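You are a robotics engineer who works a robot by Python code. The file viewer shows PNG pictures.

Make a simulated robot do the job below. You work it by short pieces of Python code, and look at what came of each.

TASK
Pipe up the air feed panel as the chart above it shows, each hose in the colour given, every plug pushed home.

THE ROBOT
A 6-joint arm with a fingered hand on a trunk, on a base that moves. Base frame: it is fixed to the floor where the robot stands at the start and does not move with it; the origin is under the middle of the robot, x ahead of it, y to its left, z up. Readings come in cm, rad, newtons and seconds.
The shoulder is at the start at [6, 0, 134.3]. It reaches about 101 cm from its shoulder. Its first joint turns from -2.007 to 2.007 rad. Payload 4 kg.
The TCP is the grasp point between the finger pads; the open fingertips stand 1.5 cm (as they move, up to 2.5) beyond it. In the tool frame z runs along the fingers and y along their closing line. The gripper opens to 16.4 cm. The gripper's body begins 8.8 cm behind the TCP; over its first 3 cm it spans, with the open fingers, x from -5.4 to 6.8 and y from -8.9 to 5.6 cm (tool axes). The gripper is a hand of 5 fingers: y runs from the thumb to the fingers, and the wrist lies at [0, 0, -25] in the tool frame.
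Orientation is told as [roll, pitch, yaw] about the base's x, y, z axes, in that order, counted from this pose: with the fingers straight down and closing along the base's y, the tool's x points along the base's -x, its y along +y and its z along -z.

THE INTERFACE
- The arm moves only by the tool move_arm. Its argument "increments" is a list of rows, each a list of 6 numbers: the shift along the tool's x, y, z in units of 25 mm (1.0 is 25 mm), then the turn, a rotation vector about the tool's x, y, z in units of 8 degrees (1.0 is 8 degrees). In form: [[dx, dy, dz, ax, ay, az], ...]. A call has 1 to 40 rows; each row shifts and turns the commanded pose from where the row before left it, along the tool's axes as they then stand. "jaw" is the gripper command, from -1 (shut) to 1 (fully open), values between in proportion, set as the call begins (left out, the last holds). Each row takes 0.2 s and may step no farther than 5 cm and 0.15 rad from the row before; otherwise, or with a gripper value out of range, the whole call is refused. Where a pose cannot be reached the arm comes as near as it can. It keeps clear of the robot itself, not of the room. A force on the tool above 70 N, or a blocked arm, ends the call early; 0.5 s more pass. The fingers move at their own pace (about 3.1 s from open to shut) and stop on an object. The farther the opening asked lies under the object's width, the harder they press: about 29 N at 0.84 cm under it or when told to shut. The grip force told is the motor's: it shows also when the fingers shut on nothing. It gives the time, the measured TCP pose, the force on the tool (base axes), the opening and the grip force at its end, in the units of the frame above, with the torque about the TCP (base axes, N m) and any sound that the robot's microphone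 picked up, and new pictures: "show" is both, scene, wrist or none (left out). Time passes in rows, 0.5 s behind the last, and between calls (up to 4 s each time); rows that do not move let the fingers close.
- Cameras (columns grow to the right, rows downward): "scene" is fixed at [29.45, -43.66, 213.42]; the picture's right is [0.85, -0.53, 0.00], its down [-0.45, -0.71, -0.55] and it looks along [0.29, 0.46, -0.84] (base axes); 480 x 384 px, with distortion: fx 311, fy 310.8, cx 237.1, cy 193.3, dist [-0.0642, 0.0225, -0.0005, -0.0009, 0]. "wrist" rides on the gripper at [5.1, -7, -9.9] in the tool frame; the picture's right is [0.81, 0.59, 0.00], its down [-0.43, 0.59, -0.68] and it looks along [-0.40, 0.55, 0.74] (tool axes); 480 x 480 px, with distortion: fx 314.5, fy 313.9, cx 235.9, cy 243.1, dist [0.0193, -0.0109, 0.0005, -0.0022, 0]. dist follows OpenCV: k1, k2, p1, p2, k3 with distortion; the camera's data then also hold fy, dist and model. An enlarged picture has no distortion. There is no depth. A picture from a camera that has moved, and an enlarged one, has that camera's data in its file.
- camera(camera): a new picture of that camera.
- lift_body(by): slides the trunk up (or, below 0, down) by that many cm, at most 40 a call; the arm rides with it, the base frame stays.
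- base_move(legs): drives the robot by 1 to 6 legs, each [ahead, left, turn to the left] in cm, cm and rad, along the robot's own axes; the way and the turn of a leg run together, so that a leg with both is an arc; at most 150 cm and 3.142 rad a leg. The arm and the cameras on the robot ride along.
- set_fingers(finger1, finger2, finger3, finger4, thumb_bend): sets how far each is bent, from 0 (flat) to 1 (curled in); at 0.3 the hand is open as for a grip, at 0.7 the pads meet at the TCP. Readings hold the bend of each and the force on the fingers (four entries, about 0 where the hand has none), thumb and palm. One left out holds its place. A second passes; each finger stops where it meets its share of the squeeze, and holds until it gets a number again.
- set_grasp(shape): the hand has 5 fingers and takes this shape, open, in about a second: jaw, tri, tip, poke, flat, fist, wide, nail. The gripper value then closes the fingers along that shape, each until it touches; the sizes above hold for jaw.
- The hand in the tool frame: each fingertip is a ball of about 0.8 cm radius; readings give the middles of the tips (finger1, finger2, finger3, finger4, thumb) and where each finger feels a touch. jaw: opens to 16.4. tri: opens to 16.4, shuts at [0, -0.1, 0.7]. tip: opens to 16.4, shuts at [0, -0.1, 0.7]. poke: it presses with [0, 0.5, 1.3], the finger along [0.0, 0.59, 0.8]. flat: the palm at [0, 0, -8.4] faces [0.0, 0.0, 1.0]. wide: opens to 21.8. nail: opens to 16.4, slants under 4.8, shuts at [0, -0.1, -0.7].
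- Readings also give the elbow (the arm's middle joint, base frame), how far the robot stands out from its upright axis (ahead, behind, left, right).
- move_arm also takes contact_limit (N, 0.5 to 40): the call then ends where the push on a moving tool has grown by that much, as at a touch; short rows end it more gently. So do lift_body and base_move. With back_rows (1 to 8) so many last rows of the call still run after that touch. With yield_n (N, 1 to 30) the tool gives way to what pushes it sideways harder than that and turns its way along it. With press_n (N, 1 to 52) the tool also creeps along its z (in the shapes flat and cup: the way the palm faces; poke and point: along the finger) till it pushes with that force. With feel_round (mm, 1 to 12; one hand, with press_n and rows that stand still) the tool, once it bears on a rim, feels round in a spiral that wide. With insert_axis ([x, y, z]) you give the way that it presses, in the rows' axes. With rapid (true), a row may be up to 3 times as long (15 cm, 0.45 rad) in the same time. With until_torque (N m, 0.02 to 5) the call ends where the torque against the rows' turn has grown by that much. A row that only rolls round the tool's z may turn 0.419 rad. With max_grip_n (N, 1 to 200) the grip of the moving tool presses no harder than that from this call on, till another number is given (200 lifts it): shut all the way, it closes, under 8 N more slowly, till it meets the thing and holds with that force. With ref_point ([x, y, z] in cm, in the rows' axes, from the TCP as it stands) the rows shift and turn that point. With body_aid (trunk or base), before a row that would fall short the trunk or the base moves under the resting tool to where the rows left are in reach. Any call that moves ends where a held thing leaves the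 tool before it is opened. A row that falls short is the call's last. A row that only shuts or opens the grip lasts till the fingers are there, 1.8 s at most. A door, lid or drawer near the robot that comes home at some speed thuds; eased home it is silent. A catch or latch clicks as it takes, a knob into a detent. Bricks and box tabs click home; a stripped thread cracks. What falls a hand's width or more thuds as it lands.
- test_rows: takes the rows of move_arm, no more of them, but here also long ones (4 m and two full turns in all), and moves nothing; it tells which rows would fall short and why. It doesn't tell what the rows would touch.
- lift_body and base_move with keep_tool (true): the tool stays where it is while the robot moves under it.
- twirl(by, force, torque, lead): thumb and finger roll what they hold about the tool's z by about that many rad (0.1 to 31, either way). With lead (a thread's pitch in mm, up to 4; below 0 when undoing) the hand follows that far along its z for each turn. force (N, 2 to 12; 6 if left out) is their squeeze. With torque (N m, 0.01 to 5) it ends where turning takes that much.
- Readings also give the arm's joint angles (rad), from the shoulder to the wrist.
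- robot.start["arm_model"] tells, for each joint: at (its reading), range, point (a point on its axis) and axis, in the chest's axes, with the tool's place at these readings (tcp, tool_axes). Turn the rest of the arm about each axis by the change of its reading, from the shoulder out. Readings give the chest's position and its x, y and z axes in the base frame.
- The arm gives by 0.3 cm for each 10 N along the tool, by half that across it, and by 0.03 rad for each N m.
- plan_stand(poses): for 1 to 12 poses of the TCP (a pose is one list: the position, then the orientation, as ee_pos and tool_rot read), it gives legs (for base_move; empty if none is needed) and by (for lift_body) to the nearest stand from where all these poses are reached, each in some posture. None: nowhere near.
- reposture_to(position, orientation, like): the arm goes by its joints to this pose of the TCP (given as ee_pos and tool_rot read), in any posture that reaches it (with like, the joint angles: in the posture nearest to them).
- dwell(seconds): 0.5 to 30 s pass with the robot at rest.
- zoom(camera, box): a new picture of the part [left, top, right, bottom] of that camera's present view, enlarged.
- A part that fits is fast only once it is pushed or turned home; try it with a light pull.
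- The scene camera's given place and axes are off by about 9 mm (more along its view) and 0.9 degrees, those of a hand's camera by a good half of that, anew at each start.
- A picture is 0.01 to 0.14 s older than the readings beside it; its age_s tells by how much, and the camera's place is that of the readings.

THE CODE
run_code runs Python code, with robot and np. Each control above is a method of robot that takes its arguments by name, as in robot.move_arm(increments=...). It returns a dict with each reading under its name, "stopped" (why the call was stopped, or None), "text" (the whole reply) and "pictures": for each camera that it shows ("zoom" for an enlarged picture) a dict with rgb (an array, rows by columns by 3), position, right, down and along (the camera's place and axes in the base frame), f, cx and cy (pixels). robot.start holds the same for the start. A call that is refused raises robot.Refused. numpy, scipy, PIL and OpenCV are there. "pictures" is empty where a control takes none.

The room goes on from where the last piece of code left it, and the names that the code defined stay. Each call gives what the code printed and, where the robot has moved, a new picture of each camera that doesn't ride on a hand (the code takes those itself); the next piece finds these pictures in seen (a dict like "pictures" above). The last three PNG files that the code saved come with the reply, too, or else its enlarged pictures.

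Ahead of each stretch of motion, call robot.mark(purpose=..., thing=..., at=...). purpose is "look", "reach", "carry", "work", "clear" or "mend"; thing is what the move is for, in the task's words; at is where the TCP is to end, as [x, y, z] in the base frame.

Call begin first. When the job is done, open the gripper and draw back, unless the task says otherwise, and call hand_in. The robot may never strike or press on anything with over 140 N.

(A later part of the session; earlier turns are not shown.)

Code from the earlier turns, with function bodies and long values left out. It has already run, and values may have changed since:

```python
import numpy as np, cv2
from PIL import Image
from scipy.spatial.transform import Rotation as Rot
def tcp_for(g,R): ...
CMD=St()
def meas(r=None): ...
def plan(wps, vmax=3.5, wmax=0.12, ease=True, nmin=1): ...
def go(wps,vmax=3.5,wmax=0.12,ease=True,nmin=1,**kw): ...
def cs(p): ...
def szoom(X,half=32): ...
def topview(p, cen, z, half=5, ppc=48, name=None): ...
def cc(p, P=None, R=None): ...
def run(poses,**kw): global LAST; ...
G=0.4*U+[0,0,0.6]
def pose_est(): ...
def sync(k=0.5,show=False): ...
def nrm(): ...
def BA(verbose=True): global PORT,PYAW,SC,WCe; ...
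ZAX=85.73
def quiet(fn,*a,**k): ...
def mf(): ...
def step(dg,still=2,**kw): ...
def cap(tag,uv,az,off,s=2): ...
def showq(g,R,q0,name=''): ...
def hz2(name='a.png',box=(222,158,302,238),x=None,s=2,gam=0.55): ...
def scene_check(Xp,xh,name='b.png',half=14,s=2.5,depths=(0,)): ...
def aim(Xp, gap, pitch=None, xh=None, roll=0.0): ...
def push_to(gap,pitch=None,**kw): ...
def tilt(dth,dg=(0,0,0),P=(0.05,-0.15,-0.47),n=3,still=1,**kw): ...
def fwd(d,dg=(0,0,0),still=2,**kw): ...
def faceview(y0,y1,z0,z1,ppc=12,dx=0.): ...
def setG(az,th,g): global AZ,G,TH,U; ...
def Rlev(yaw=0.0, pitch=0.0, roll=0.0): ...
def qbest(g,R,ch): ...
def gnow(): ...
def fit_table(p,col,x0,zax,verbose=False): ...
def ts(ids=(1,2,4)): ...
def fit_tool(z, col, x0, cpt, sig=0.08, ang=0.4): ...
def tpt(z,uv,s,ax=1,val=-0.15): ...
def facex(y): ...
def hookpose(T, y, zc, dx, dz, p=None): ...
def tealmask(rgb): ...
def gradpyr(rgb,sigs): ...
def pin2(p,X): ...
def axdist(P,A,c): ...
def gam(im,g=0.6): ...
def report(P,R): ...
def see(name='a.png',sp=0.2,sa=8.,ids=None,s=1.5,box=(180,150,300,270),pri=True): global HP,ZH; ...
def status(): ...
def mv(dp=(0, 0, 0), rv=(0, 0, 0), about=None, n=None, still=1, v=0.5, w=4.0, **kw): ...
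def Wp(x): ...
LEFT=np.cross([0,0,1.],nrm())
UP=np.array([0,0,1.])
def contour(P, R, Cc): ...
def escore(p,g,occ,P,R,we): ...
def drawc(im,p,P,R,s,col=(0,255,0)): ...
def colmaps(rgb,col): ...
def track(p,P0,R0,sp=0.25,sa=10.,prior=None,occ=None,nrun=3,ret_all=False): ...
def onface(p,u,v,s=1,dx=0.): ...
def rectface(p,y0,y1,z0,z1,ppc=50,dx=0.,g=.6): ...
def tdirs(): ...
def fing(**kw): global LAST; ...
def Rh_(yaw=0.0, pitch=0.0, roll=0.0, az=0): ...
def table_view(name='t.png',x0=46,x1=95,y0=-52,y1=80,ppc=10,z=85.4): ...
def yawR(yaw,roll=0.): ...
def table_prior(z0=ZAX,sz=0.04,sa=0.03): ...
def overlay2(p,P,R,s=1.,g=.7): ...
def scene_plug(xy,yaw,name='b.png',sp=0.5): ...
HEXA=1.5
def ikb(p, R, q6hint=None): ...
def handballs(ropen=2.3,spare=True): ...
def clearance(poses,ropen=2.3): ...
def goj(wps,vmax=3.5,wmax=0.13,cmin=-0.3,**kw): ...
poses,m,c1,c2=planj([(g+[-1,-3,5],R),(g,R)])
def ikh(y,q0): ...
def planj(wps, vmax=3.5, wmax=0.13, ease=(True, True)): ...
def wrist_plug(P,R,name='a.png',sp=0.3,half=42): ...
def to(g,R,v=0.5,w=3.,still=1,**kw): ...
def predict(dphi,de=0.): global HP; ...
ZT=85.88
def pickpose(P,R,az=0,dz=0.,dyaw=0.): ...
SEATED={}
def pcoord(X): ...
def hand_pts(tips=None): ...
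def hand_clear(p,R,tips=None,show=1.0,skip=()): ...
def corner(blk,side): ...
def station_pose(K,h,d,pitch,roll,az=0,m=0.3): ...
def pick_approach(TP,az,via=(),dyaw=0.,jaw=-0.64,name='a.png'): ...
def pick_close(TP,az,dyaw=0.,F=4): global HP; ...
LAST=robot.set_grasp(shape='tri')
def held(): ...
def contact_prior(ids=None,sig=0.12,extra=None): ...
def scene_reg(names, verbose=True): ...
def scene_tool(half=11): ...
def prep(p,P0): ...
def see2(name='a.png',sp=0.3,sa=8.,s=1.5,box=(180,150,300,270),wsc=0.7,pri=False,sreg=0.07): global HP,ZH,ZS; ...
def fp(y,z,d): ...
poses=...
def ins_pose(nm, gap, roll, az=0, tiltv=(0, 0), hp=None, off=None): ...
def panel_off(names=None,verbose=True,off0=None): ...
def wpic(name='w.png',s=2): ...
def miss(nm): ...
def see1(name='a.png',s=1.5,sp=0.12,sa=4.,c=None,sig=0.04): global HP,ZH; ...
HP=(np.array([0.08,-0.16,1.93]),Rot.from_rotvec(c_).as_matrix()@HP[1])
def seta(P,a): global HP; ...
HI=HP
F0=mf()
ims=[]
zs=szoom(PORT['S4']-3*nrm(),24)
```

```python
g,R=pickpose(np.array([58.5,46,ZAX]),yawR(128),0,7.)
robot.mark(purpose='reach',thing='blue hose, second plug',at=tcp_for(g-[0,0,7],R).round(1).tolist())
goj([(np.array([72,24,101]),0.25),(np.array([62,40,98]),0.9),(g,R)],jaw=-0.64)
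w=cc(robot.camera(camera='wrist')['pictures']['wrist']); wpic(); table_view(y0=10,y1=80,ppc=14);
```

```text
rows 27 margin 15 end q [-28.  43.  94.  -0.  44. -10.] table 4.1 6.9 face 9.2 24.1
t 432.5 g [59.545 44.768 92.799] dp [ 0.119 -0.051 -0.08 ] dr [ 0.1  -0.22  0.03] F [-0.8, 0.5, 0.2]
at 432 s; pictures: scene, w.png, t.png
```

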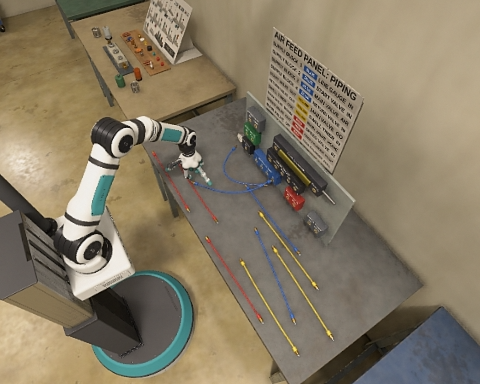

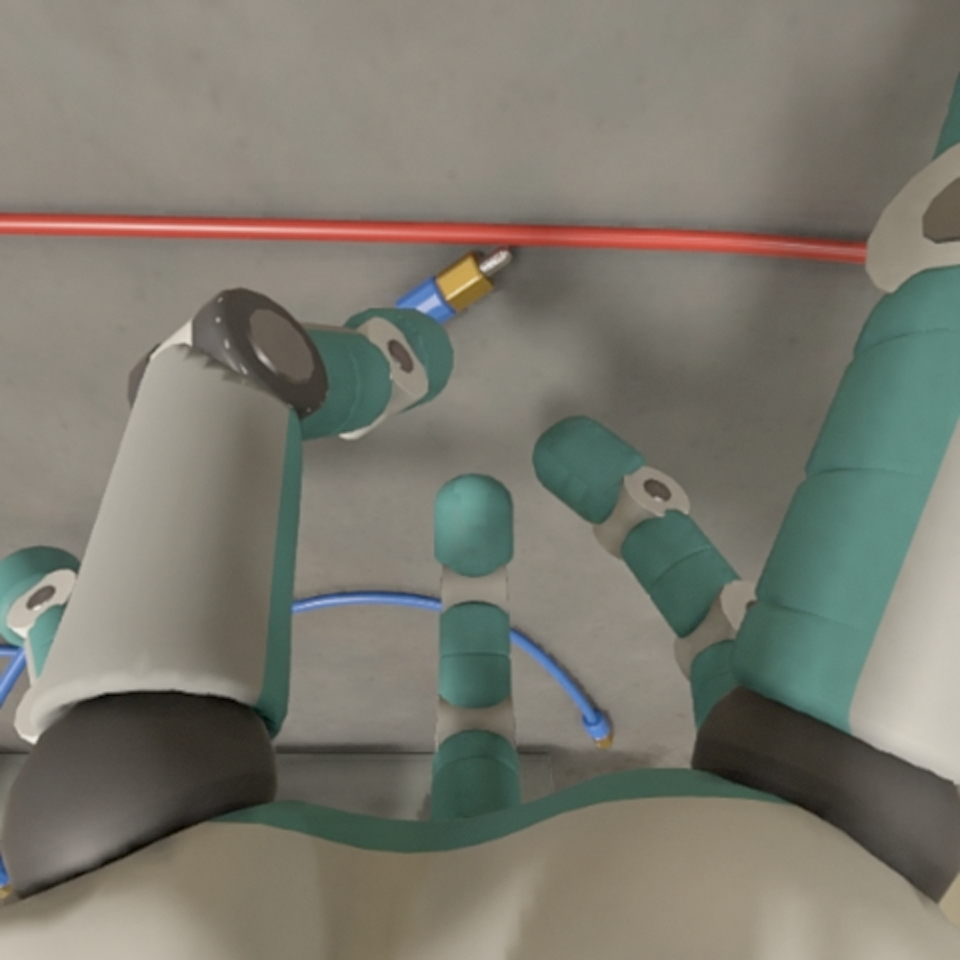

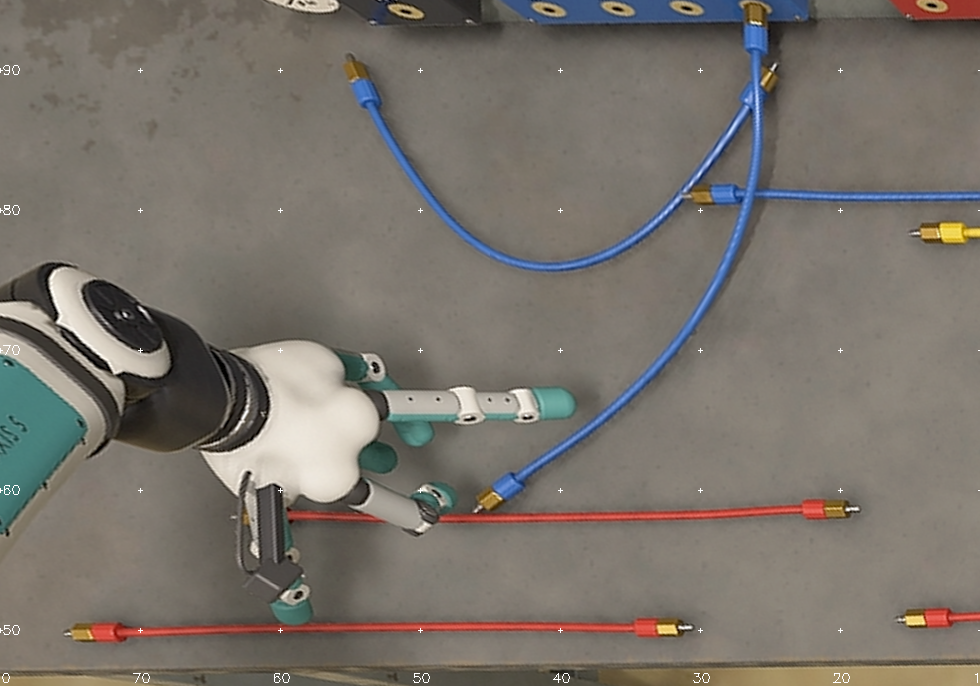

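```python
TP=scene_plug((59.1,45.6),127,name=None); TP=wrist_plug(*TP,name=None)
z_=cc(robot.zoom(camera='wrist',box=[150,80,310,240])['pictures']['zoom']); im=topview(z_,(59.5,44.5),85.4,4,80)
a=TP[1][:,0]; c=TP[0]-HEXA*a; l=np.cross(UP,a)
for off in (1.4,1.6):
    t=c+off*l; cv2.circle(im,(int((44.5+4-t[1])*80),int((59.5+4-t[0])*80)),int(.45*80),(255,255,0),1); print(t)
Image.fromarray(im).save('a.png')
```

```text
scene plug [58.91 45.1  85.76] yaw 128.7 score 54.7
wrist plug [58.63 45.16 85.81] d [-0.28  0.06  0.05] yaw 127.7 score 46.6 meas-cmd [ 0.12 -0.05 -0.08]
[58.436 43.115 85.789]
[58.278 42.993 85.789]
at 432 s; pictures: a.png
```

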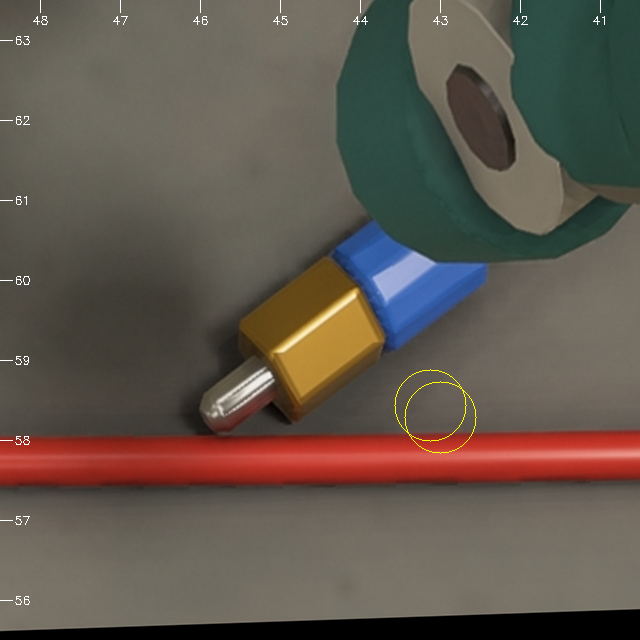

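```python
def pick(TP,az,shift=0.,dyaw=0.,F=4.5,thing='plug',at=None):
    global HP
    g,R=pickpose(*TP,az,0.,dyaw); g=g+shift*R[:,1]; wps=[(g+[0,0,0.4],R)]
    if gnow()[2]-g[2]>3.2: wps=[(g+[0,0,2.4],R)]+wps
    quiet(go,wps,vmax=1.6,ease=False)
    mv([0,0,-0.9],n=6,still=0,contact_limit=1.5); zt=gnow()[2]; print('touch at %.2f (meas %.2f)'%(zt,meas()[0][2]-G[2]),end=' '); tdirs()
    if not LAST['stopped'] or zt>ZT+0.35: raise RuntimeError('table not where expected')
    CMD.R=R; CMD.p[:2]=tcp_for(g,R)[:2]; HP=(np.array([HEXA*(1 if az==0 else -1),-0.22,0.92]),yawR(0 if az==0 else 180))
    mv([0,0,-0.1],n=1,still=1,jaw=-0.86,max_grip_n=F); tdirs()
    robot.mark(purpose='carry',thing=thing,at=at)
    quiet(run,[(CMD.p+[0,0,z_],CMD.R.copy()) for z_ in (0.35,0.9,1.8)]); status(); tdirs(); sync(0.7)
def report(P,R):
    a=R[:,0]; Tt=np.array(LAST['fingertips']); nn=np.cross(a,[0,1.,0]); nn/=np.linalg.norm(nn); nn*=SG; c=(Tt[4]*2+Tt[1]+Tt[2])/4
    d=c-P; print('P',P.round(2),'a',a.round(3),'phi %.1f'%np.degrees(np.arctan2(a[2],SG*a[0])),'e %.2f hexahead %.2f'%(-(d@nn),-(d@a)),'|',' '.join('%s(n%.2f d%.2f F%.1f)'%(nm,(Tt[i]-P)@nn,axdist(P,a,Tt[i])[0],LAST['finger forces'][i]) for i,nm in ((1,'f2'),(2,'f3'),(4,'th'))))
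def predict(dphi):
    global HP
    c=np.array([0,-.2,.6]); D=Rot.from_rotvec([0,-SG*np.radians(dphi),0]).as_matrix(); HP=(c+D@(HP[0]-c),D@HP[1])
SG=1; HEXA=1.55
pick(TP,0,shift=0.78,thing='blue hose, second plug',at=[87.5,2.7,99.6]); see()
```

```text
t 434.9 tcp [60.35 44.53 86.84] F [-1.   0.6  1.7] ff [0.1, 0.0, 0.0, 0.1, 0.1] w 3.02 stopped in row 2: the force on the tool changed by as much as was asked; the commanded pose now lies on the row's line, as far along as the tool got 
touch at 86.22 (meas 86.22)     f2 [1.44 1.77 0.67]>None | f3 [-1.25  1.78  0.7 ]>None | th [ 0.03 -2.37  0.56]>None
t 436.4 tcp [60.35 44.53 86.74] F [ 0.  -0.5  1.7] ff [0.0, 2.3, 1.5, 0.1, 2.6] w 1.32  
    f2 [0.77 1.06 0.63]>[-0.28 -0.47  0.25] | f3 [-0.69  0.91  0.6 ]>[ 0.29 -0.27  0.25] | th [ 0.09 -1.49  0.54]>[-0.06  0.65  0.33]
t 437.5 tcp [60.44 44.66 87.82] F [ 0.1  0.  -0.1] ff [0.1, 0.0, 0.1, 0.0, 0.0] w 1.27 stopped in row 3: the held thing left the tool; the commanded pose is now the measured one 
    f2 [0.84 1.13 0.54]>None | f3 [-0.78  1.14  0.53]>None | th [ 0.09 -1.49  0.54]>None
scores [28.3, 28.3, 28.1] P [ 1.54 -0.63  1.76] a [0.984 0.109 0.14 ] phi 8.1 e 1.00 hexahead 1.58 | f2(n-1.11 d2.15 F0.0) f3(n-0.89 d2.22 F0.1) th(n-1.00 d1.21 F0.0)
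at 438 s; pictures: scene, a.png
```

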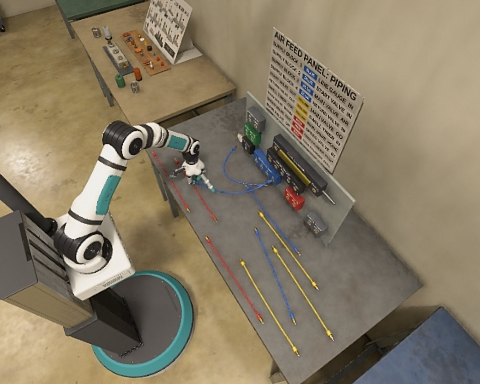

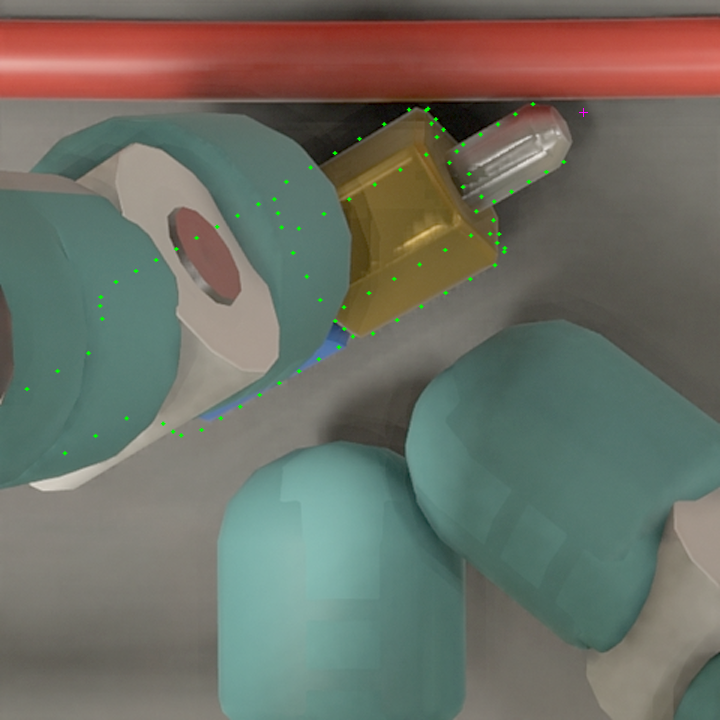

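```python
TP=wrist_plug(TP[0]+0.6*CMD.R[:,1],TP[1],name=None)
def pick(TP,az,shift=0.,dyaw=0.,F=4.5,thing='plug',at=None,**kw):
    global HP,SG
    SG=1 if az==0 else -1; g,R=pickpose(*TP,az,0.,dyaw); g=g+shift*R[:,1]; wps=[(g+[0,0,0.3],R)]
    if gnow()[2]-g[2]>3.2: wps=[(g+[0,0,2.4],R)]+wps
    quiet(run,plan(wps,1.6,0.12,False)+[(tcp_for(g,R),R)],**kw)
    for i in range(6):
        ff=LAST['finger forces']
        if max(ff[1],ff[2],ff[4])>0.45: break
        step([0,0,-0.1],still=0)
    else: raise RuntimeError('no table')
    zt=gnow()[2]; print('touch at %.2f'%zt,ff,LAST['wrist_force'],end=' '); tdirs()
    HP=(np.array([HEXA*SG,-0.22,0.92]),yawR(0 if az==0 else 180))
    mv([0,0,-0.08 if max(ff[:5])<1.5 else 0],n=1,still=1,jaw=-0.86,max_grip_n=F); tdirs()
    robot.mark(purpose='carry',thing=thing,at=at)
    quiet(run,[(CMD.p+[0,0,z_],CMD.R.copy()) for z_ in (0.35,0.9,1.8)]); status(); tdirs(); sync(0.7)
robot.mark(purpose='mend',thing='blue hose, second plug',at=[60.3,44.5,86.5])
mv(n=1,still=1,jaw=-0.66)
pick(TP,0,shift=0.35,thing='blue hose, second plug',at=[87.5,2.7,99.6]); see()
```

```text
wrist plug [59.23 45.41 85.78] d [ 0.13 -0.11 -0.02] yaw 126.3 score 30.2 meas-cmd [-0.04  0.09  0.01]
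t 438.5 tcp [60.48 44.57 87.81] F [-0.1 -0.1  0. ] ff [0.0, 0.0, 0.1, 0.1, 0.0] w 2.81  
Traceback (most recent call last):
  File "code210", line 19, in <module>
    pick(TP,0,shift=0.35,thing='blue hose, second plug',at=[87.5,2.7,99.6]); see()
    ~~~~^^^^^^^^^^^^^^^^^^^^^^^^^^^^^^^^^^^^^^^^^^^^^^^^^^^^^^^^^^^^^^^^^^^
  File "code210", line 11, in pick
    else: raise RuntimeError('no table')
          ^^^^^^^^^^^^^^^^^^^^^^^^^^^^^^
RuntimeError: no table
at 442 s; pictures: scene, 913_zoom.png
```

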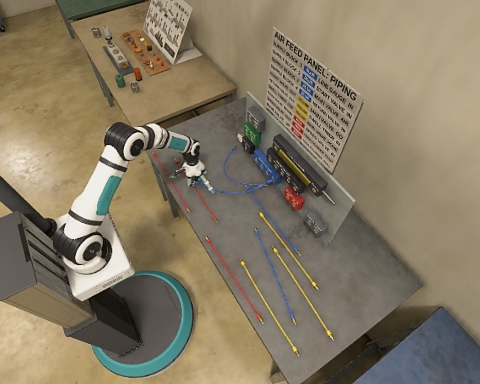

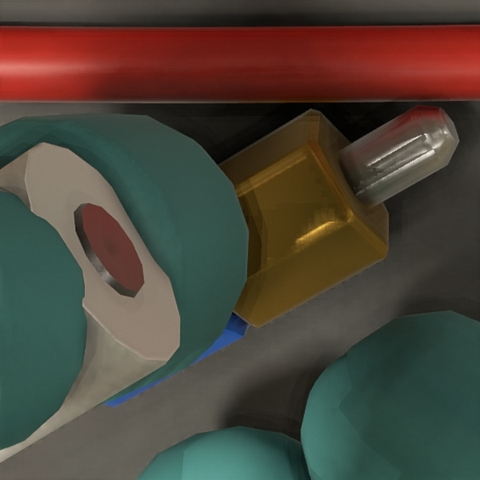

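```python
print(LAST['text'],CMD.p); see(pri=False)
```

```text
clock: 441.6
ee_pos: [60.36, 44.61, 86.88]
tool_rot: [-0.01, -0.002, -0.938]
wrist_force: [-4.3, -1.2, 24.7]
torque: [-0.39, 0.53, 0.01]
grip_width: 2.81
gripper_force: 0.1
shape: tri
bend: [0.0, 0.63, 0.64, 0.0, 0.63]
finger forces: [0.0, 0.0, 0.0, 0.1, 0.0, 0.0]
fingertips: [[11.33, -3.66, -1.08], [1.31, 1.8, 0.63], [-1.24, 1.7, 0.64], [-11.23, -3.73, -1.12], [0.02, -2.24, 0.61]]
joint angles: [-0.475, 0.892, 0.0, 1.571, -0.005, 0.689, -0.154]
elbow: [35.37, 31.66, 141.01]
joints allow a turn about the tool's z of: [3.142, -2.793]
trunk travel left (down, up): [-74.6, 24.4]
robot x, y, heading: [2.71, 18.02, -0.0]
stands out: [64.2, 34.8, 34.9, 31.3]
chest position: [2.73, 18.03, 121.77]
chest axes: [[1.0, 0.0006, 0.0002], [-0.0006, 1.0, -0.001], [-0.0002, 0.001, 1.0]] [60.59  44.489 85.9  ]
scores [54.1, 54.1, 54.0] P [ 1.43 -0.43  1.18] a [ 1.    -0.023 -0.02 ] phi -1.1 e 0.58 hexahead 1.40 | f2(n-0.55 d2.30 F0.0) f3(n-0.59 d2.15 F0.0) th(n-0.59 d1.93 F0.0)
at 442 s; pictures: a.png
```

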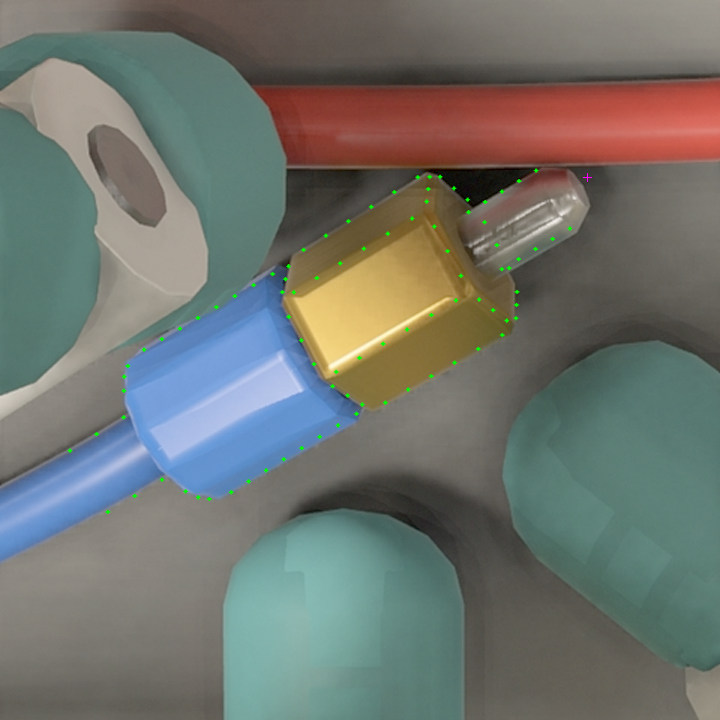

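```python
def pick(TP,az,shift=0.,dyaw=0.,F=4.5,thing='plug',at=None,**kw):
    global HP,SG
    SG=1 if az==0 else -1; g,R=pickpose(*TP,az,0.,dyaw); g=g+shift*R[:,1]; wps=[(g+[0,0,0.45],R)]
    if gnow()[2]-g[2]>3.2: wps=[(g+[0,0,2.4],R)]+wps
    quiet(run,plan(wps,1.6,0.12,False)+[(tcp_for(g+[0,0,.2],R),R),(tcp_for(g,R),R)],**kw)
    for i in range(5):
        ff=LAST['finger forces']
        if max(ff[1],ff[2],ff[4])>0.45 or LAST['wrist_force'][2]>2.5: break
        step([0,0,-0.1],still=0)
    else: raise RuntimeError('no table')
    zt=gnow()[2]; print('touch at %.2f'%zt,ff,LAST['wrist_force'],end=' '); tdirs()
    if LAST['wrist_force'][2]>6 and max(ff)<0.45: raise RuntimeError('on something')
    HP=(np.array([HEXA*SG,-0.22,0.92]),yawR(0 if az==0 else 180))
    mv([0,0,-0.08 if LAST['wrist_force'][2]<2.5 else 0],n=1,still=1,jaw=-0.86,max_grip_n=F); tdirs()
    robot.mark(purpose='carry',thing=thing,at=at)
    quiet(run,[(CMD.p+[0,0,z_],CMD.R.copy()) for z_ in (0.35,0.9,1.8)]); status(); tdirs(); sync(0.7)
mv([0,0,1.3],n=2,still=0); TP=wrist_plug(*TP,name=None); print(LAST['fingertips'])
g,R=pickpose(*TP,0); print('thumb',g+0.72*R[:,1]+R@(np.array([0,-2.24,.62])-G))
pick(TP,0,shift=0.72,thing='blue hose, second plug',at=[87.5,2.7,99.6]); see()
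```

```text
t 442.5 tcp [60.59 44.49 87.2 ] F [ 0.5 -0.4  2.6] ff [0.1, 0.0, 0.0, 0.0, 0.0] w 2.67  
wrist plug [59.28 45.29 85.74] d [ 0.05 -0.12 -0.04] yaw 127.5 score 54.8 meas-cmd [-0.02  0.21  0.02]
[[11.33, -3.66, -1.08], [1.31, 1.8, 0.63], [-1.24, 1.7, 0.64], [-11.23, -3.73, -1.12], [-0.03, -2.28, 0.8]]
thumb [59.18  43.255 85.88 ]
touch at 85.88 [0.0, 0.0, 0.0, 0.0, 0.0, 0.0] [-5.0, -2.1, 12.1]     f2 [1.31 1.8  0.63]>None | f3 [-1.24  1.7   0.64]>None | th [-0.04 -2.34  0.67]>None
Traceback (most recent call last):
  File "code212", line 19, in <module>
    pick(TP,0,shift=0.72,thing='blue hose, second plug',at=[87.5,2.7,99.6]); see()
    ~~~~^^^^^^^^^^^^^^^^^^^^^^^^^^^^^^^^^^^^^^^^^^^^^^^^^^^^^^^^^^^^^^^^^^^
  File "code212", line 12, in pick
    if LAST['wrist_force'][2]>6 and max(ff)<0.45: raise RuntimeError('on something')
                                                  ^^^^^^^^^^^^^^^^^^^^^^^^^^^^^^^^^^
RuntimeError: on something
at 444 s; pictures: scene, 926_zoom.png
```

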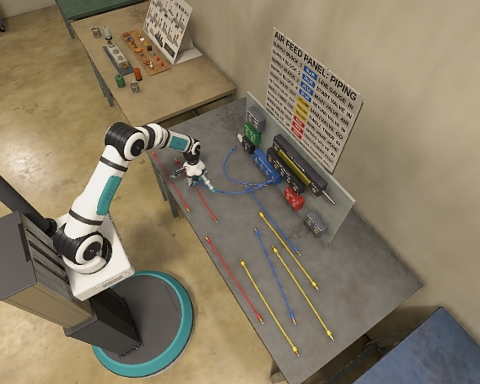

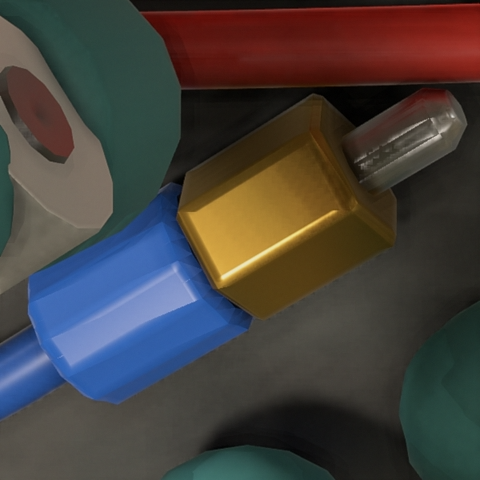

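```python
print(LAST['text'],CMD.p); see(pri=False,box=(150,120,330,300))
F_=np.array(LAST['wrist_force']);T_=np.array(LAST['torque'])*100; r0=np.cross(F_,T_)/(F_@F_); u=F_/np.linalg.norm(F_)
for k in (-2,-1,0,1): print((CMD.R.T@(r0+k*u)).round(2),(meas()[0]+r0+k*u).round(2))
zs=szoom(gnow(),16); Image.fromarray(gam(cv2.resize(zs['rgb'],None,fx=2,fy=2,interpolation=cv2.INTER_CUBIC),.8)).save('b.png')
```

```text
clock: 443.6
ee_pos: [60.68, 44.77, 87.01]
tool_rot: [-0.01, 0.001, -0.919]
wrist_force: [-5.0, -2.1, 12.1]
torque: [-0.19, 0.28, -0.03]
grip_width: 2.9
gripper_force: 0.0
shape: tri
bend: [0.0, 0.63, 0.64, 0.0, 0.63]
finger forces: [0.0, 0.0, 0.0, 0.0, 0.0, 0.0]
fingertips: [[11.33, -3.66, -1.08], [1.31, 1.8, 0.63], [-1.24, 1.7, 0.64], [-11.23, -3.73, -1.12], [-0.04, -2.34, 0.67]]
joint angles: [-0.475, 0.894, 0.0, 1.56, -0.002, 0.696, -0.175]
elbow: [35.59, 31.64, 140.89]
joints allow a turn about the tool's z of: [3.142, -2.793]
trunk travel left (down, up): [-74.6, 24.4]
robot x, y, heading: [2.7, 18.02, -0.0]
stands out: [64.5, 34.8, 34.8, 31.3]
chest position: [2.78, 18.11, 121.78]
chest axes: [[1.0, 0.0006, -0.0005], [-0.0006, 1.0, -0.0014], [0.0005, 0.0014, 1.0]] [60.957 44.618 86.5  ]
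scores [45.0, 45.0, 45.0] P [ 1.53 -0.71  1.26] a [ 1.    -0.001 -0.023] phi -1.3 e 0.64 hexahead 1.52 | f2(n-0.64 d2.59 F0.0) f3(n-0.69 d2.50 F0.0) th(n-0.63 d1.75 F0.0)
[-0.16 -1.56  2.85] [59.54 43.69 84.16]
[-0.06 -1.95  1.94] [59.17 43.54 85.07]
[ 0.05 -2.35  1.02] [58.79 43.38 85.99]
[ 0.15 -2.74  0.11] [58.41 43.22 86.9 ]
at 444 s; pictures: a.png, b.png
```

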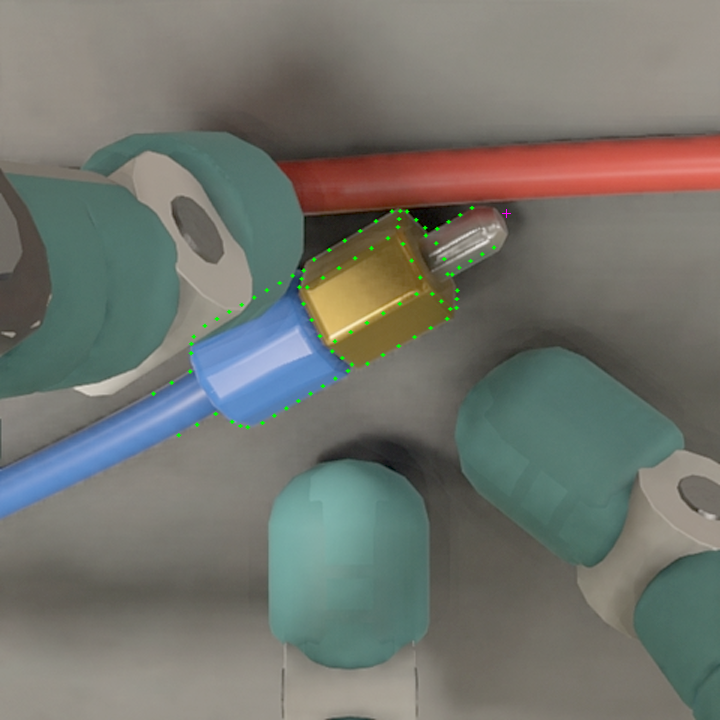

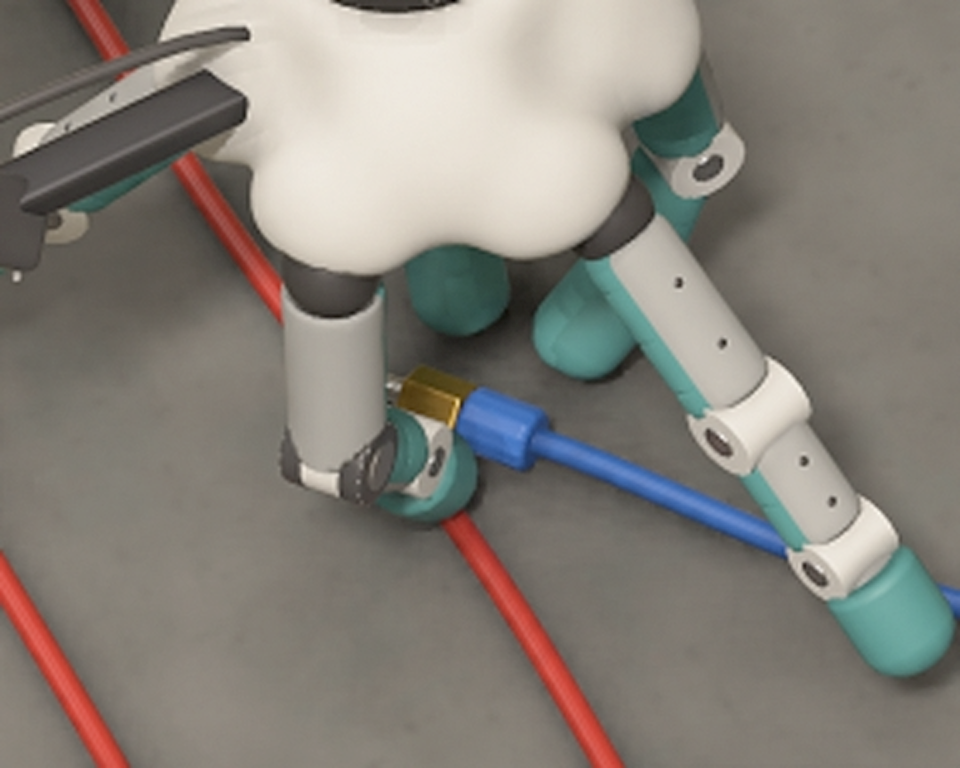

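```python
robot.mark(purpose='mend',thing='red hose, out of the thumb\'s way',at=[59.3,44.6,88])
mv([-0.2,0,0.38],n=1,still=0); mv([-1.3,0,0],n=4,still=0,jaw=-0.4); mv([0,0,1.4],n=1,still=0)
TP=wrist_plug(*TP,name=None); z_=cc(robot.zoom(camera='wrist',box=[150,100,320,270])['pictures']['zoom']); topview(z_,(59,44),85.4,4,80,'a.png');
```

```text
t 444.2 tcp [60.76 44.62 86.88] F [-1.6 -1.4  4.4] ff [0.0, 0.0, 0.0, 0.0, 0.0] w 2.66  
t 445.4 tcp [59.46 44.62 86.88] F [0.4 1.  2.9] ff [0.0, 0.0, 0.0, 0.0, 0.0] w 5.54  
t 446.1 tcp [59.46 44.62 88.28] F [0.  0.5 0.8] ff [0.1, 0.1, 0.0, 0.1, 0.1] w 4.94  
wrist plug [59.44 45.38 85.74] d [ 0.16  0.09 -0.  ] yaw 126.7 score 55.6 meas-cmd [-0.1   0.17  0.03]
at 446 s; pictures: scene, a.png
```

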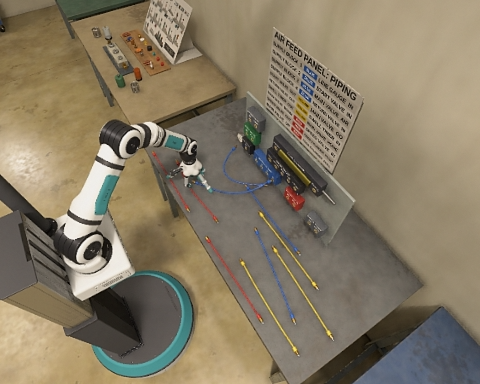

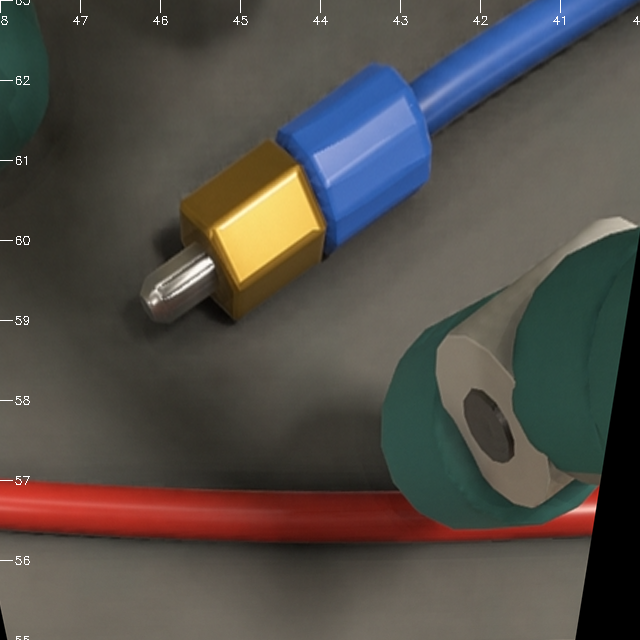

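```python
robot.mark(purpose='reach',thing='blue hose, second plug',at=[60.5,44.3,86.5])
g,R=pickpose(*TP,0,1.4); to(g+0.2*R[:,1],R,v=0.6,still=0,jaw=-0.66)
pick(TP,0,shift=0.2,thing='blue hose, second plug',at=[87.5,2.7,99.6]); see()
```

```text
t 447.2 tcp [60.69 44.38 87.9 ] F [-0.3 -0.3  0.9] ff [0.0, 0.0, 0.0, 0.0, 0.0] w 3.11  
touch at 85.88 [0.1, 0.8, 0.9, 0.0, 0.0, 0.0] [0.4, -0.5, 1.5]     f2 [1.24 1.76 0.68]>[-0.2  -0.11  0.85] | f3 [-1.31  1.74  0.73]>[ 0.33 -0.01  0.85] | th [ 0.02 -2.24  0.75]>None
t 449.7 tcp [60.69 44.38 86.42] F [0.1 1.1 2.4] ff [0.1, 3.2, 3.3, 0.0, 3.9] w 1.47  
    f2 [0.81 1.16 0.59]>[-0.02 -0.5   0.37] | f3 [-0.8   1.16  0.53]>[ 0.18 -0.57  0.35] | th [ 0.02 -1.41  0.62]>[ 0.    0.57 -0.11]
t 450.8 tcp [60.69 44.38 88.22] F [ 0.2  0.5 -0.2] ff [0.1, 1.8, 1.9, 0.0, 3.6] w 1.46  
    f2 [0.81 1.16 0.59]>[ 0.06 -0.64 -0.02] | f3 [-0.8   1.16  0.53]>[ 0.05 -0.65  0.07] | th [ 0.02 -1.41  0.62]>[-0.05  0.63  0.01]
scores [31.5, 31.5, 31.5] P [ 1.49 -0.25  0.96] a [ 0.998 -0.037 -0.057] phi -3.3 e 0.46 hexahead 1.46 | f2(n-0.41 d1.45 F1.8) f3(n-0.56 d1.44 F1.9) th(n-0.43 d1.28 F3.6)
at 451 s; pictures: scene, a.png
```

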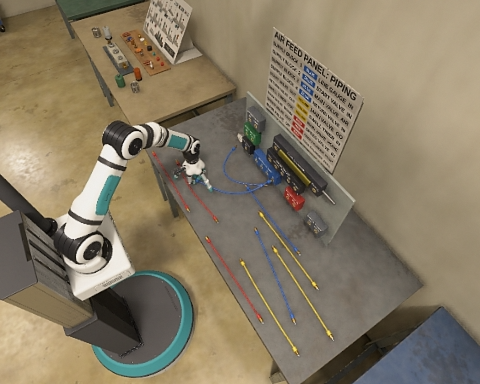

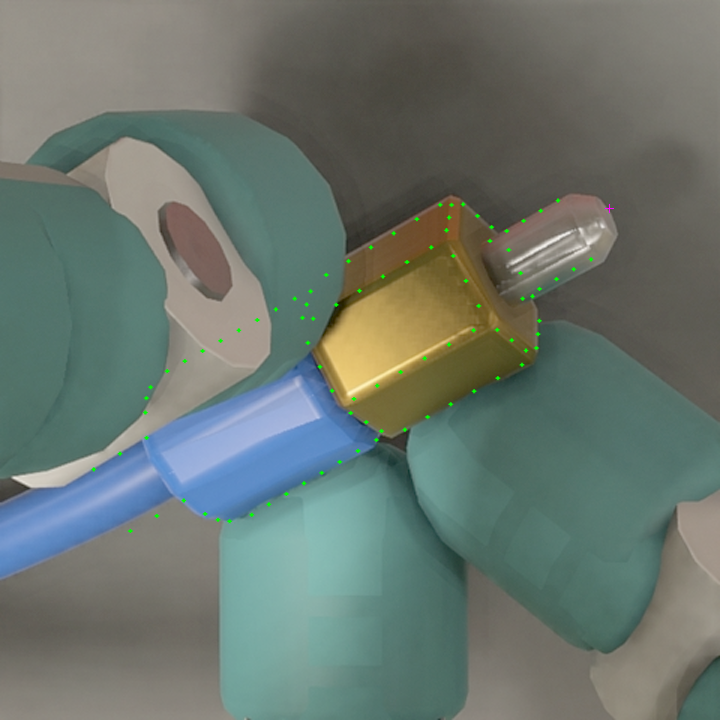

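```python
K0=corner('RETURN','R'); OFF=np.array([0,0,0.09]); pre,Rs=station_pose(K0+OFF,0.8,-2.6,6,17,m=0.2)
goj([(np.array([63,40,96]),0.2),(np.array([70,25,103]),0.7),(np.array([81,8,101.5]),0.97),(pre,Rs)],vmax=3.6); status(); tdirs()
OFF=panel_off(); see2(); wpic(); print(hand_clear(CMD.p-OFF,CMD.R,show=2))
```

```text
rows 28 margin 18 end q [ 17.  61.  90. -21. -56. 117.] table 2.4 4.2 face 4.1 1.2
STOP stopped in row 28: the held thing left the tool; the commanded pose is now the measured one
t 457.6 g [87.941  2.608 99.935] dp [0. 0. 0.] dr [0. 0. 0.] F [-1.3, 0.8, -0.3]
  > heard: thud
t 457.6 tcp [87.32  2.41 99.94] F [-1.3  0.8 -0.3] ff [0.0, 0.0, 0.0, 0.1, 0.0] w 1.46 stopped in row 28: the held thing left the tool; the commanded pose is now the measured one ['heard: thud']
    f2 [0.68 0.91 0.52]>None | f3 [-0.62  0.95  0.53]>None | th [ 0.01 -1.28  0.39]>None
HOME [-0.02  0.01  0.1 ] 100% | RET_IN [-0.08 -0.01  0.15] 100% | DW_IN [-0.24  0.14  0.24] 100% => off [-0.07  0.01  0.11] sd [0.05 0.03 0.04]
scores [25.5, 24.5] sreg [ 0.01 -0.02] P [ 1.01 -0.27 -0.37] a [ 0.858  0.063 -0.51 ] phi -30.7 e -0.21 hexahead 1.27 | f2(n0.60 d1.36 F0.0) f3(n-0.05 d1.33 F0.0) th(n0.15 d0.94 F0.0)
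{'f1-BARREL': 1.14}
at 458 s; pictures: scene, a.png, w.png
```

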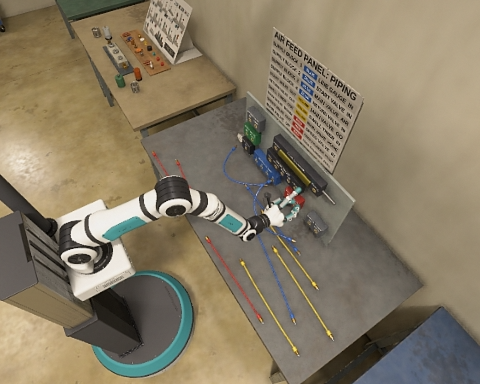

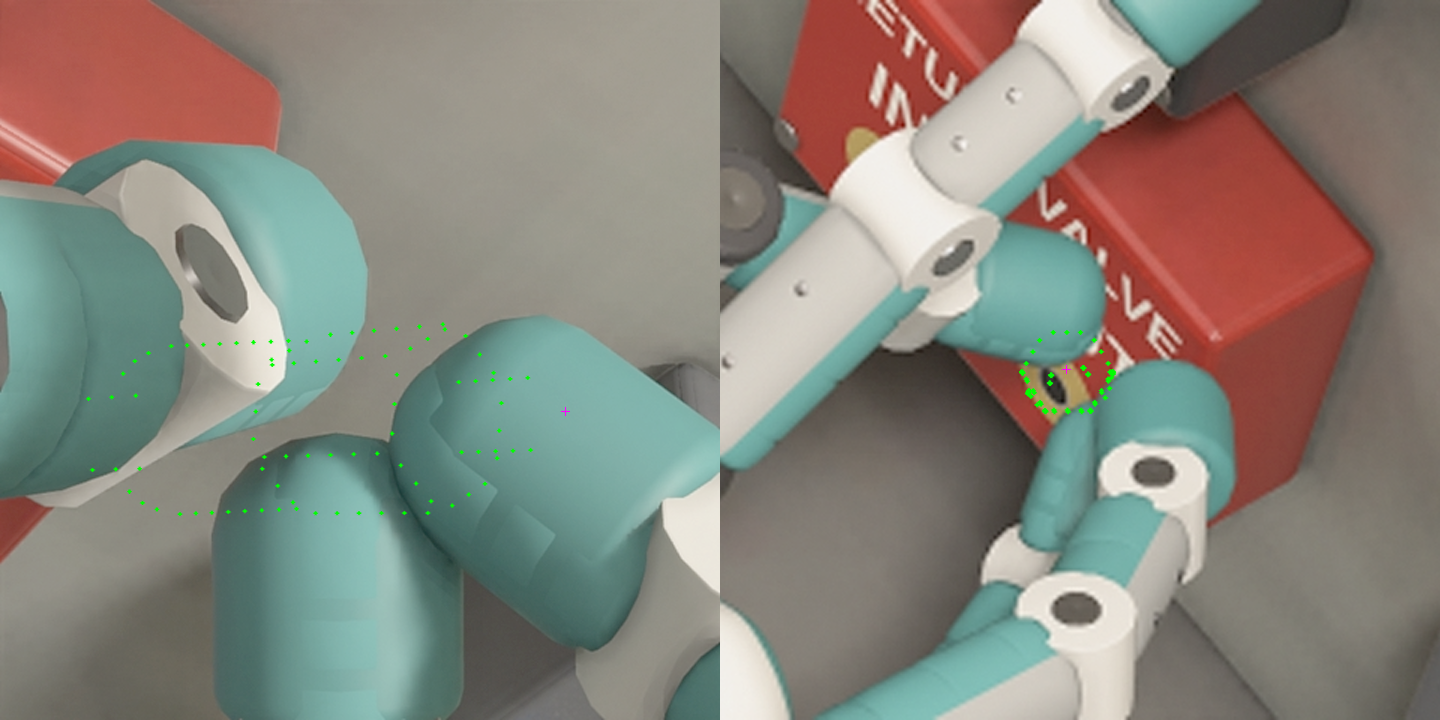

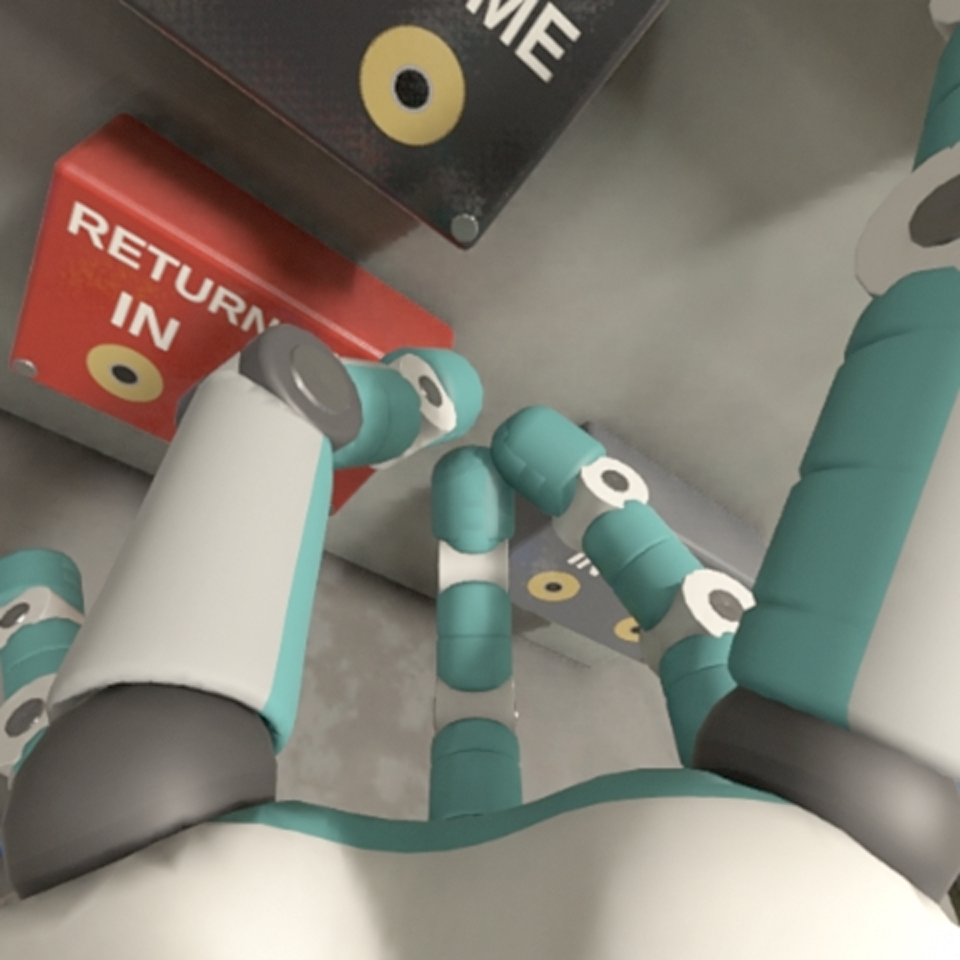

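```python
zs=cs(robot.zoom(camera='scene',box=[225,165,335,253])['pictures']['zoom']); Image.fromarray(gam(cv2.resize(zs['rgb'],None,fx=2.2,fy=2.2,interpolation=cv2.INTER_CUBIC),.8)).save('a.png'); table_view(y0=-35,y1=60,ppc=13);
```

```text
at 458 s; pictures: a.png, t.png
```

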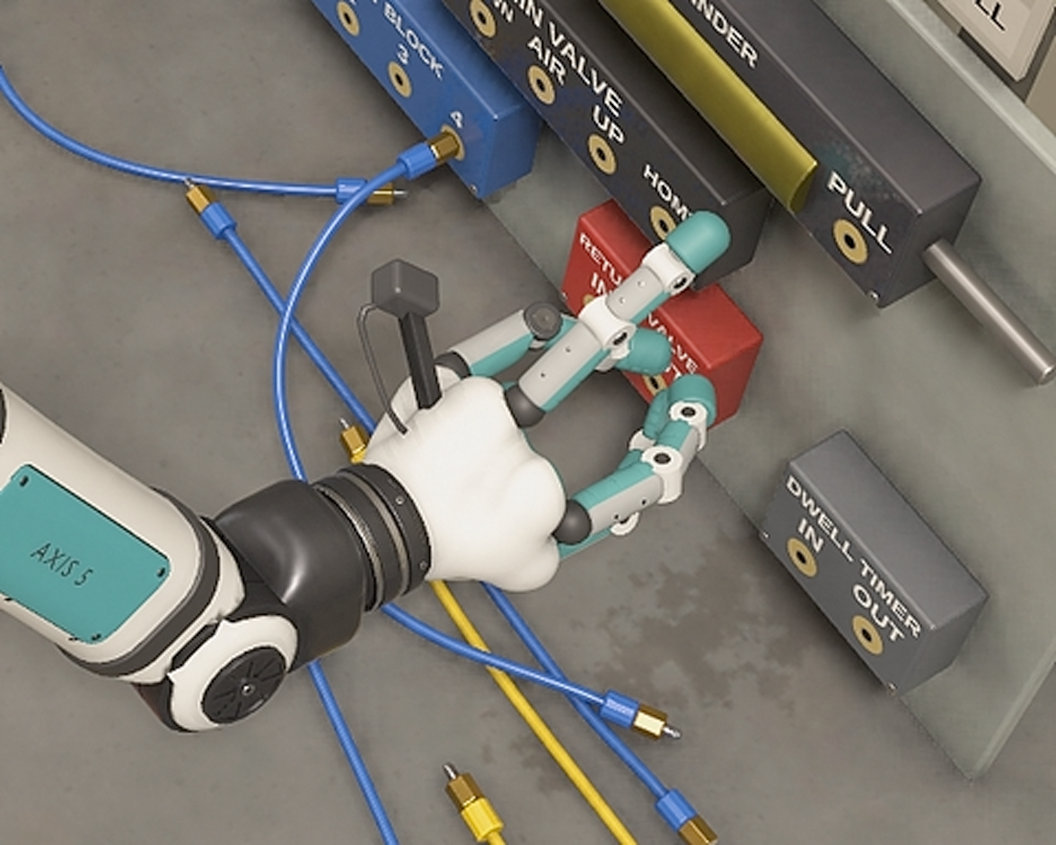

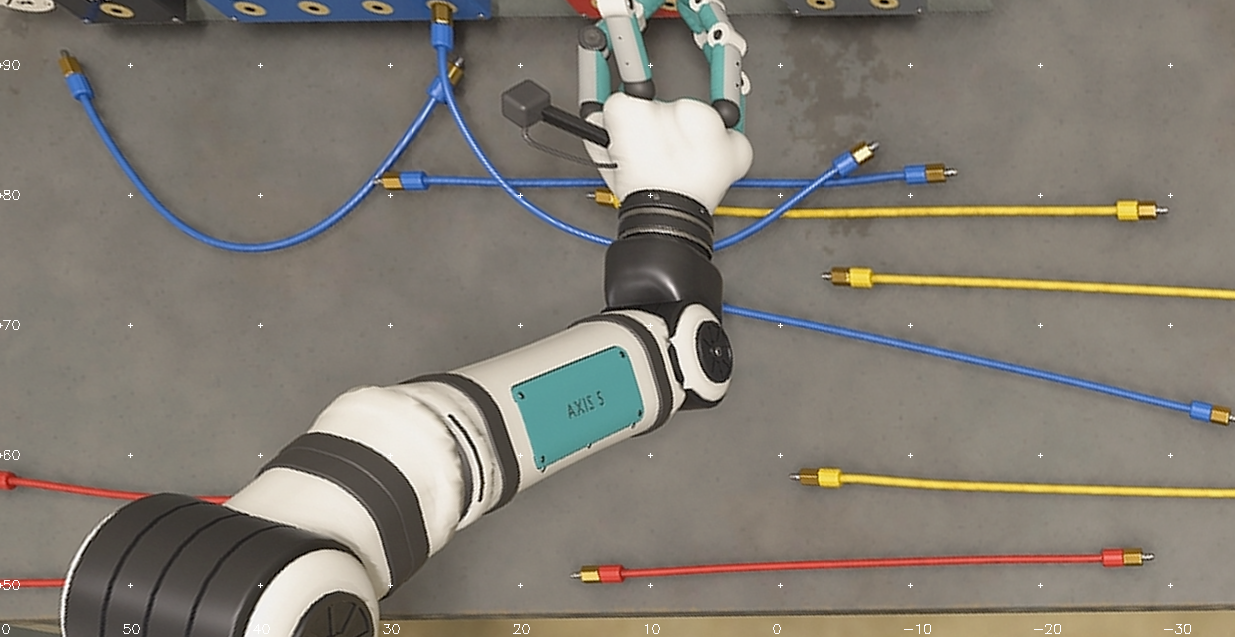

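```python
CMD.R=Rs.copy(); TP=scene_plug((83.7,-7.0),-56,name=None)
g,R=pickpose(*TP,180,3.0); print(hand_clear(tcp_for(g-[0,0,3],R),R,[[11.3,-3.7,-1.1],[2,2.6,.7],[-2,2.6,.7],[-11.3,-3.7,-1.1],[0,-3.4,.7]],show=3))
robot.mark(purpose='mend',thing='blue hose, second plug',at=tcp_for(g-[0,0,3],R).round(1).tolist())
wps=[(np.array([82.,1.5,102]),0.08),(np.array([76,-1,102]),0.5),(np.array([80,-4.5,95]),0.97),(g,R)]
poses,m,c1,c2=planj(wps); print(c1.round(1),c2.round(1))
if m>0.04 and c1.min()>1.5 and c2.min()>0.3:
    run(poses,jaw=-0.66,max_grip_n=200); TP=wrist_plug(*TP,name=None); z_=cc(robot.zoom(camera='wrist',box=[130,90,330,290])['pictures']['zoom']); topview(z_,(82,-6),85.4,5,70,'a.png')
```

```text
scene plug [83.47 -7.01 85.77] yaw -58.1 score 58.5
{'f2-TABLE': -0.07, 'f3-TABLE': -0.07, 'th-TABLE': -0.07, 'f3-DWELL': 1.39, 'f1-TABLE': 1.73, 'f4-TABLE': 1.73, 'pa-DWELL': 2.29, 'wr-CYL': 2.54}
Traceback (most recent call last):
  File "code218", line 5, in <module>
    poses,m,c1,c2=planj(wps); print(c1.round(1),c2.round(1))
                  ~~~~~^^^^^
  File "code172", line 13, in planj
    if e>0.02: raise RuntimeError('unreachable %s'%g)
               ^^^^^^^^^^^^^^^^^^^^^^^^^^^^^^^^^^^^^^
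RuntimeError: unreachable [82.651 -5.698 88.88 ]
at 458 s; pictures: 960_zoom.png
```

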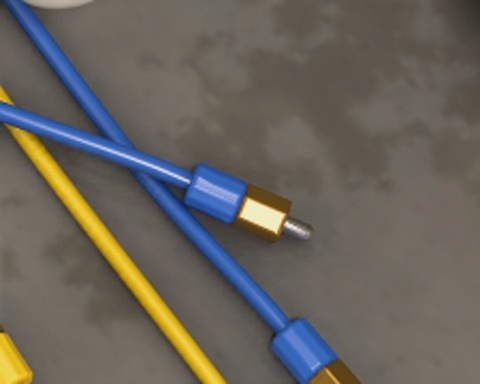

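```python
def rebase(dx,dy,keep=True):
    global LAST
    R0_=CMD.R.copy(); LAST=robot.base_move(legs=[[dx,dy,0]],keep_tool=keep); print(LAST['stopped'],LAST['robot x, y, heading'],LAST['ee_pos'],LAST['chest position'])
    pm,p2,p3=pose_est(); CMD.p=(pm+p2)/2; Rm=meas()[1]; CMD.R=Rot.from_matrix([R0_,Rm]).mean().as_matrix() if keep else Rm
rebase(4.3,-13)
poses,m,c1,c2=planj(wps); print(c1.round(1),c2.round(1))
if m>0.04 and c1.min()>1.5 and c2.min()>0.3:
    run(poses,jaw=-0.66,max_grip_n=200); TP=wrist_plug(*TP,name=None); z_=cc(robot.zoom(camera='wrist',box=[130,90,330,290])['pictures']['zoom']); topview(z_,(82,-6),85.4,5,70,'a.png')
```

```text
stopped in leg 1: the held thing left the tool; the commanded pose is now the measured one [2.71, 18.02, -0.0] [87.3, 2.42, 99.93] [3.05, 17.96, 121.76]
Traceback (most recent call last):
  File "code219", line 6, in <module>
    poses,m,c1,c2=planj(wps); print(c1.round(1),c2.round(1))
                  ~~~~~^^^^^
  File "code172", line 13, in planj
    if e>0.02: raise RuntimeError('unreachable %s'%g)
               ^^^^^^^^^^^^^^^^^^^^^^^^^^^^^^^^^^^^^^
RuntimeError: unreachable [82.651 -5.698 88.88 ]
at 459 s; pictures: scene
```

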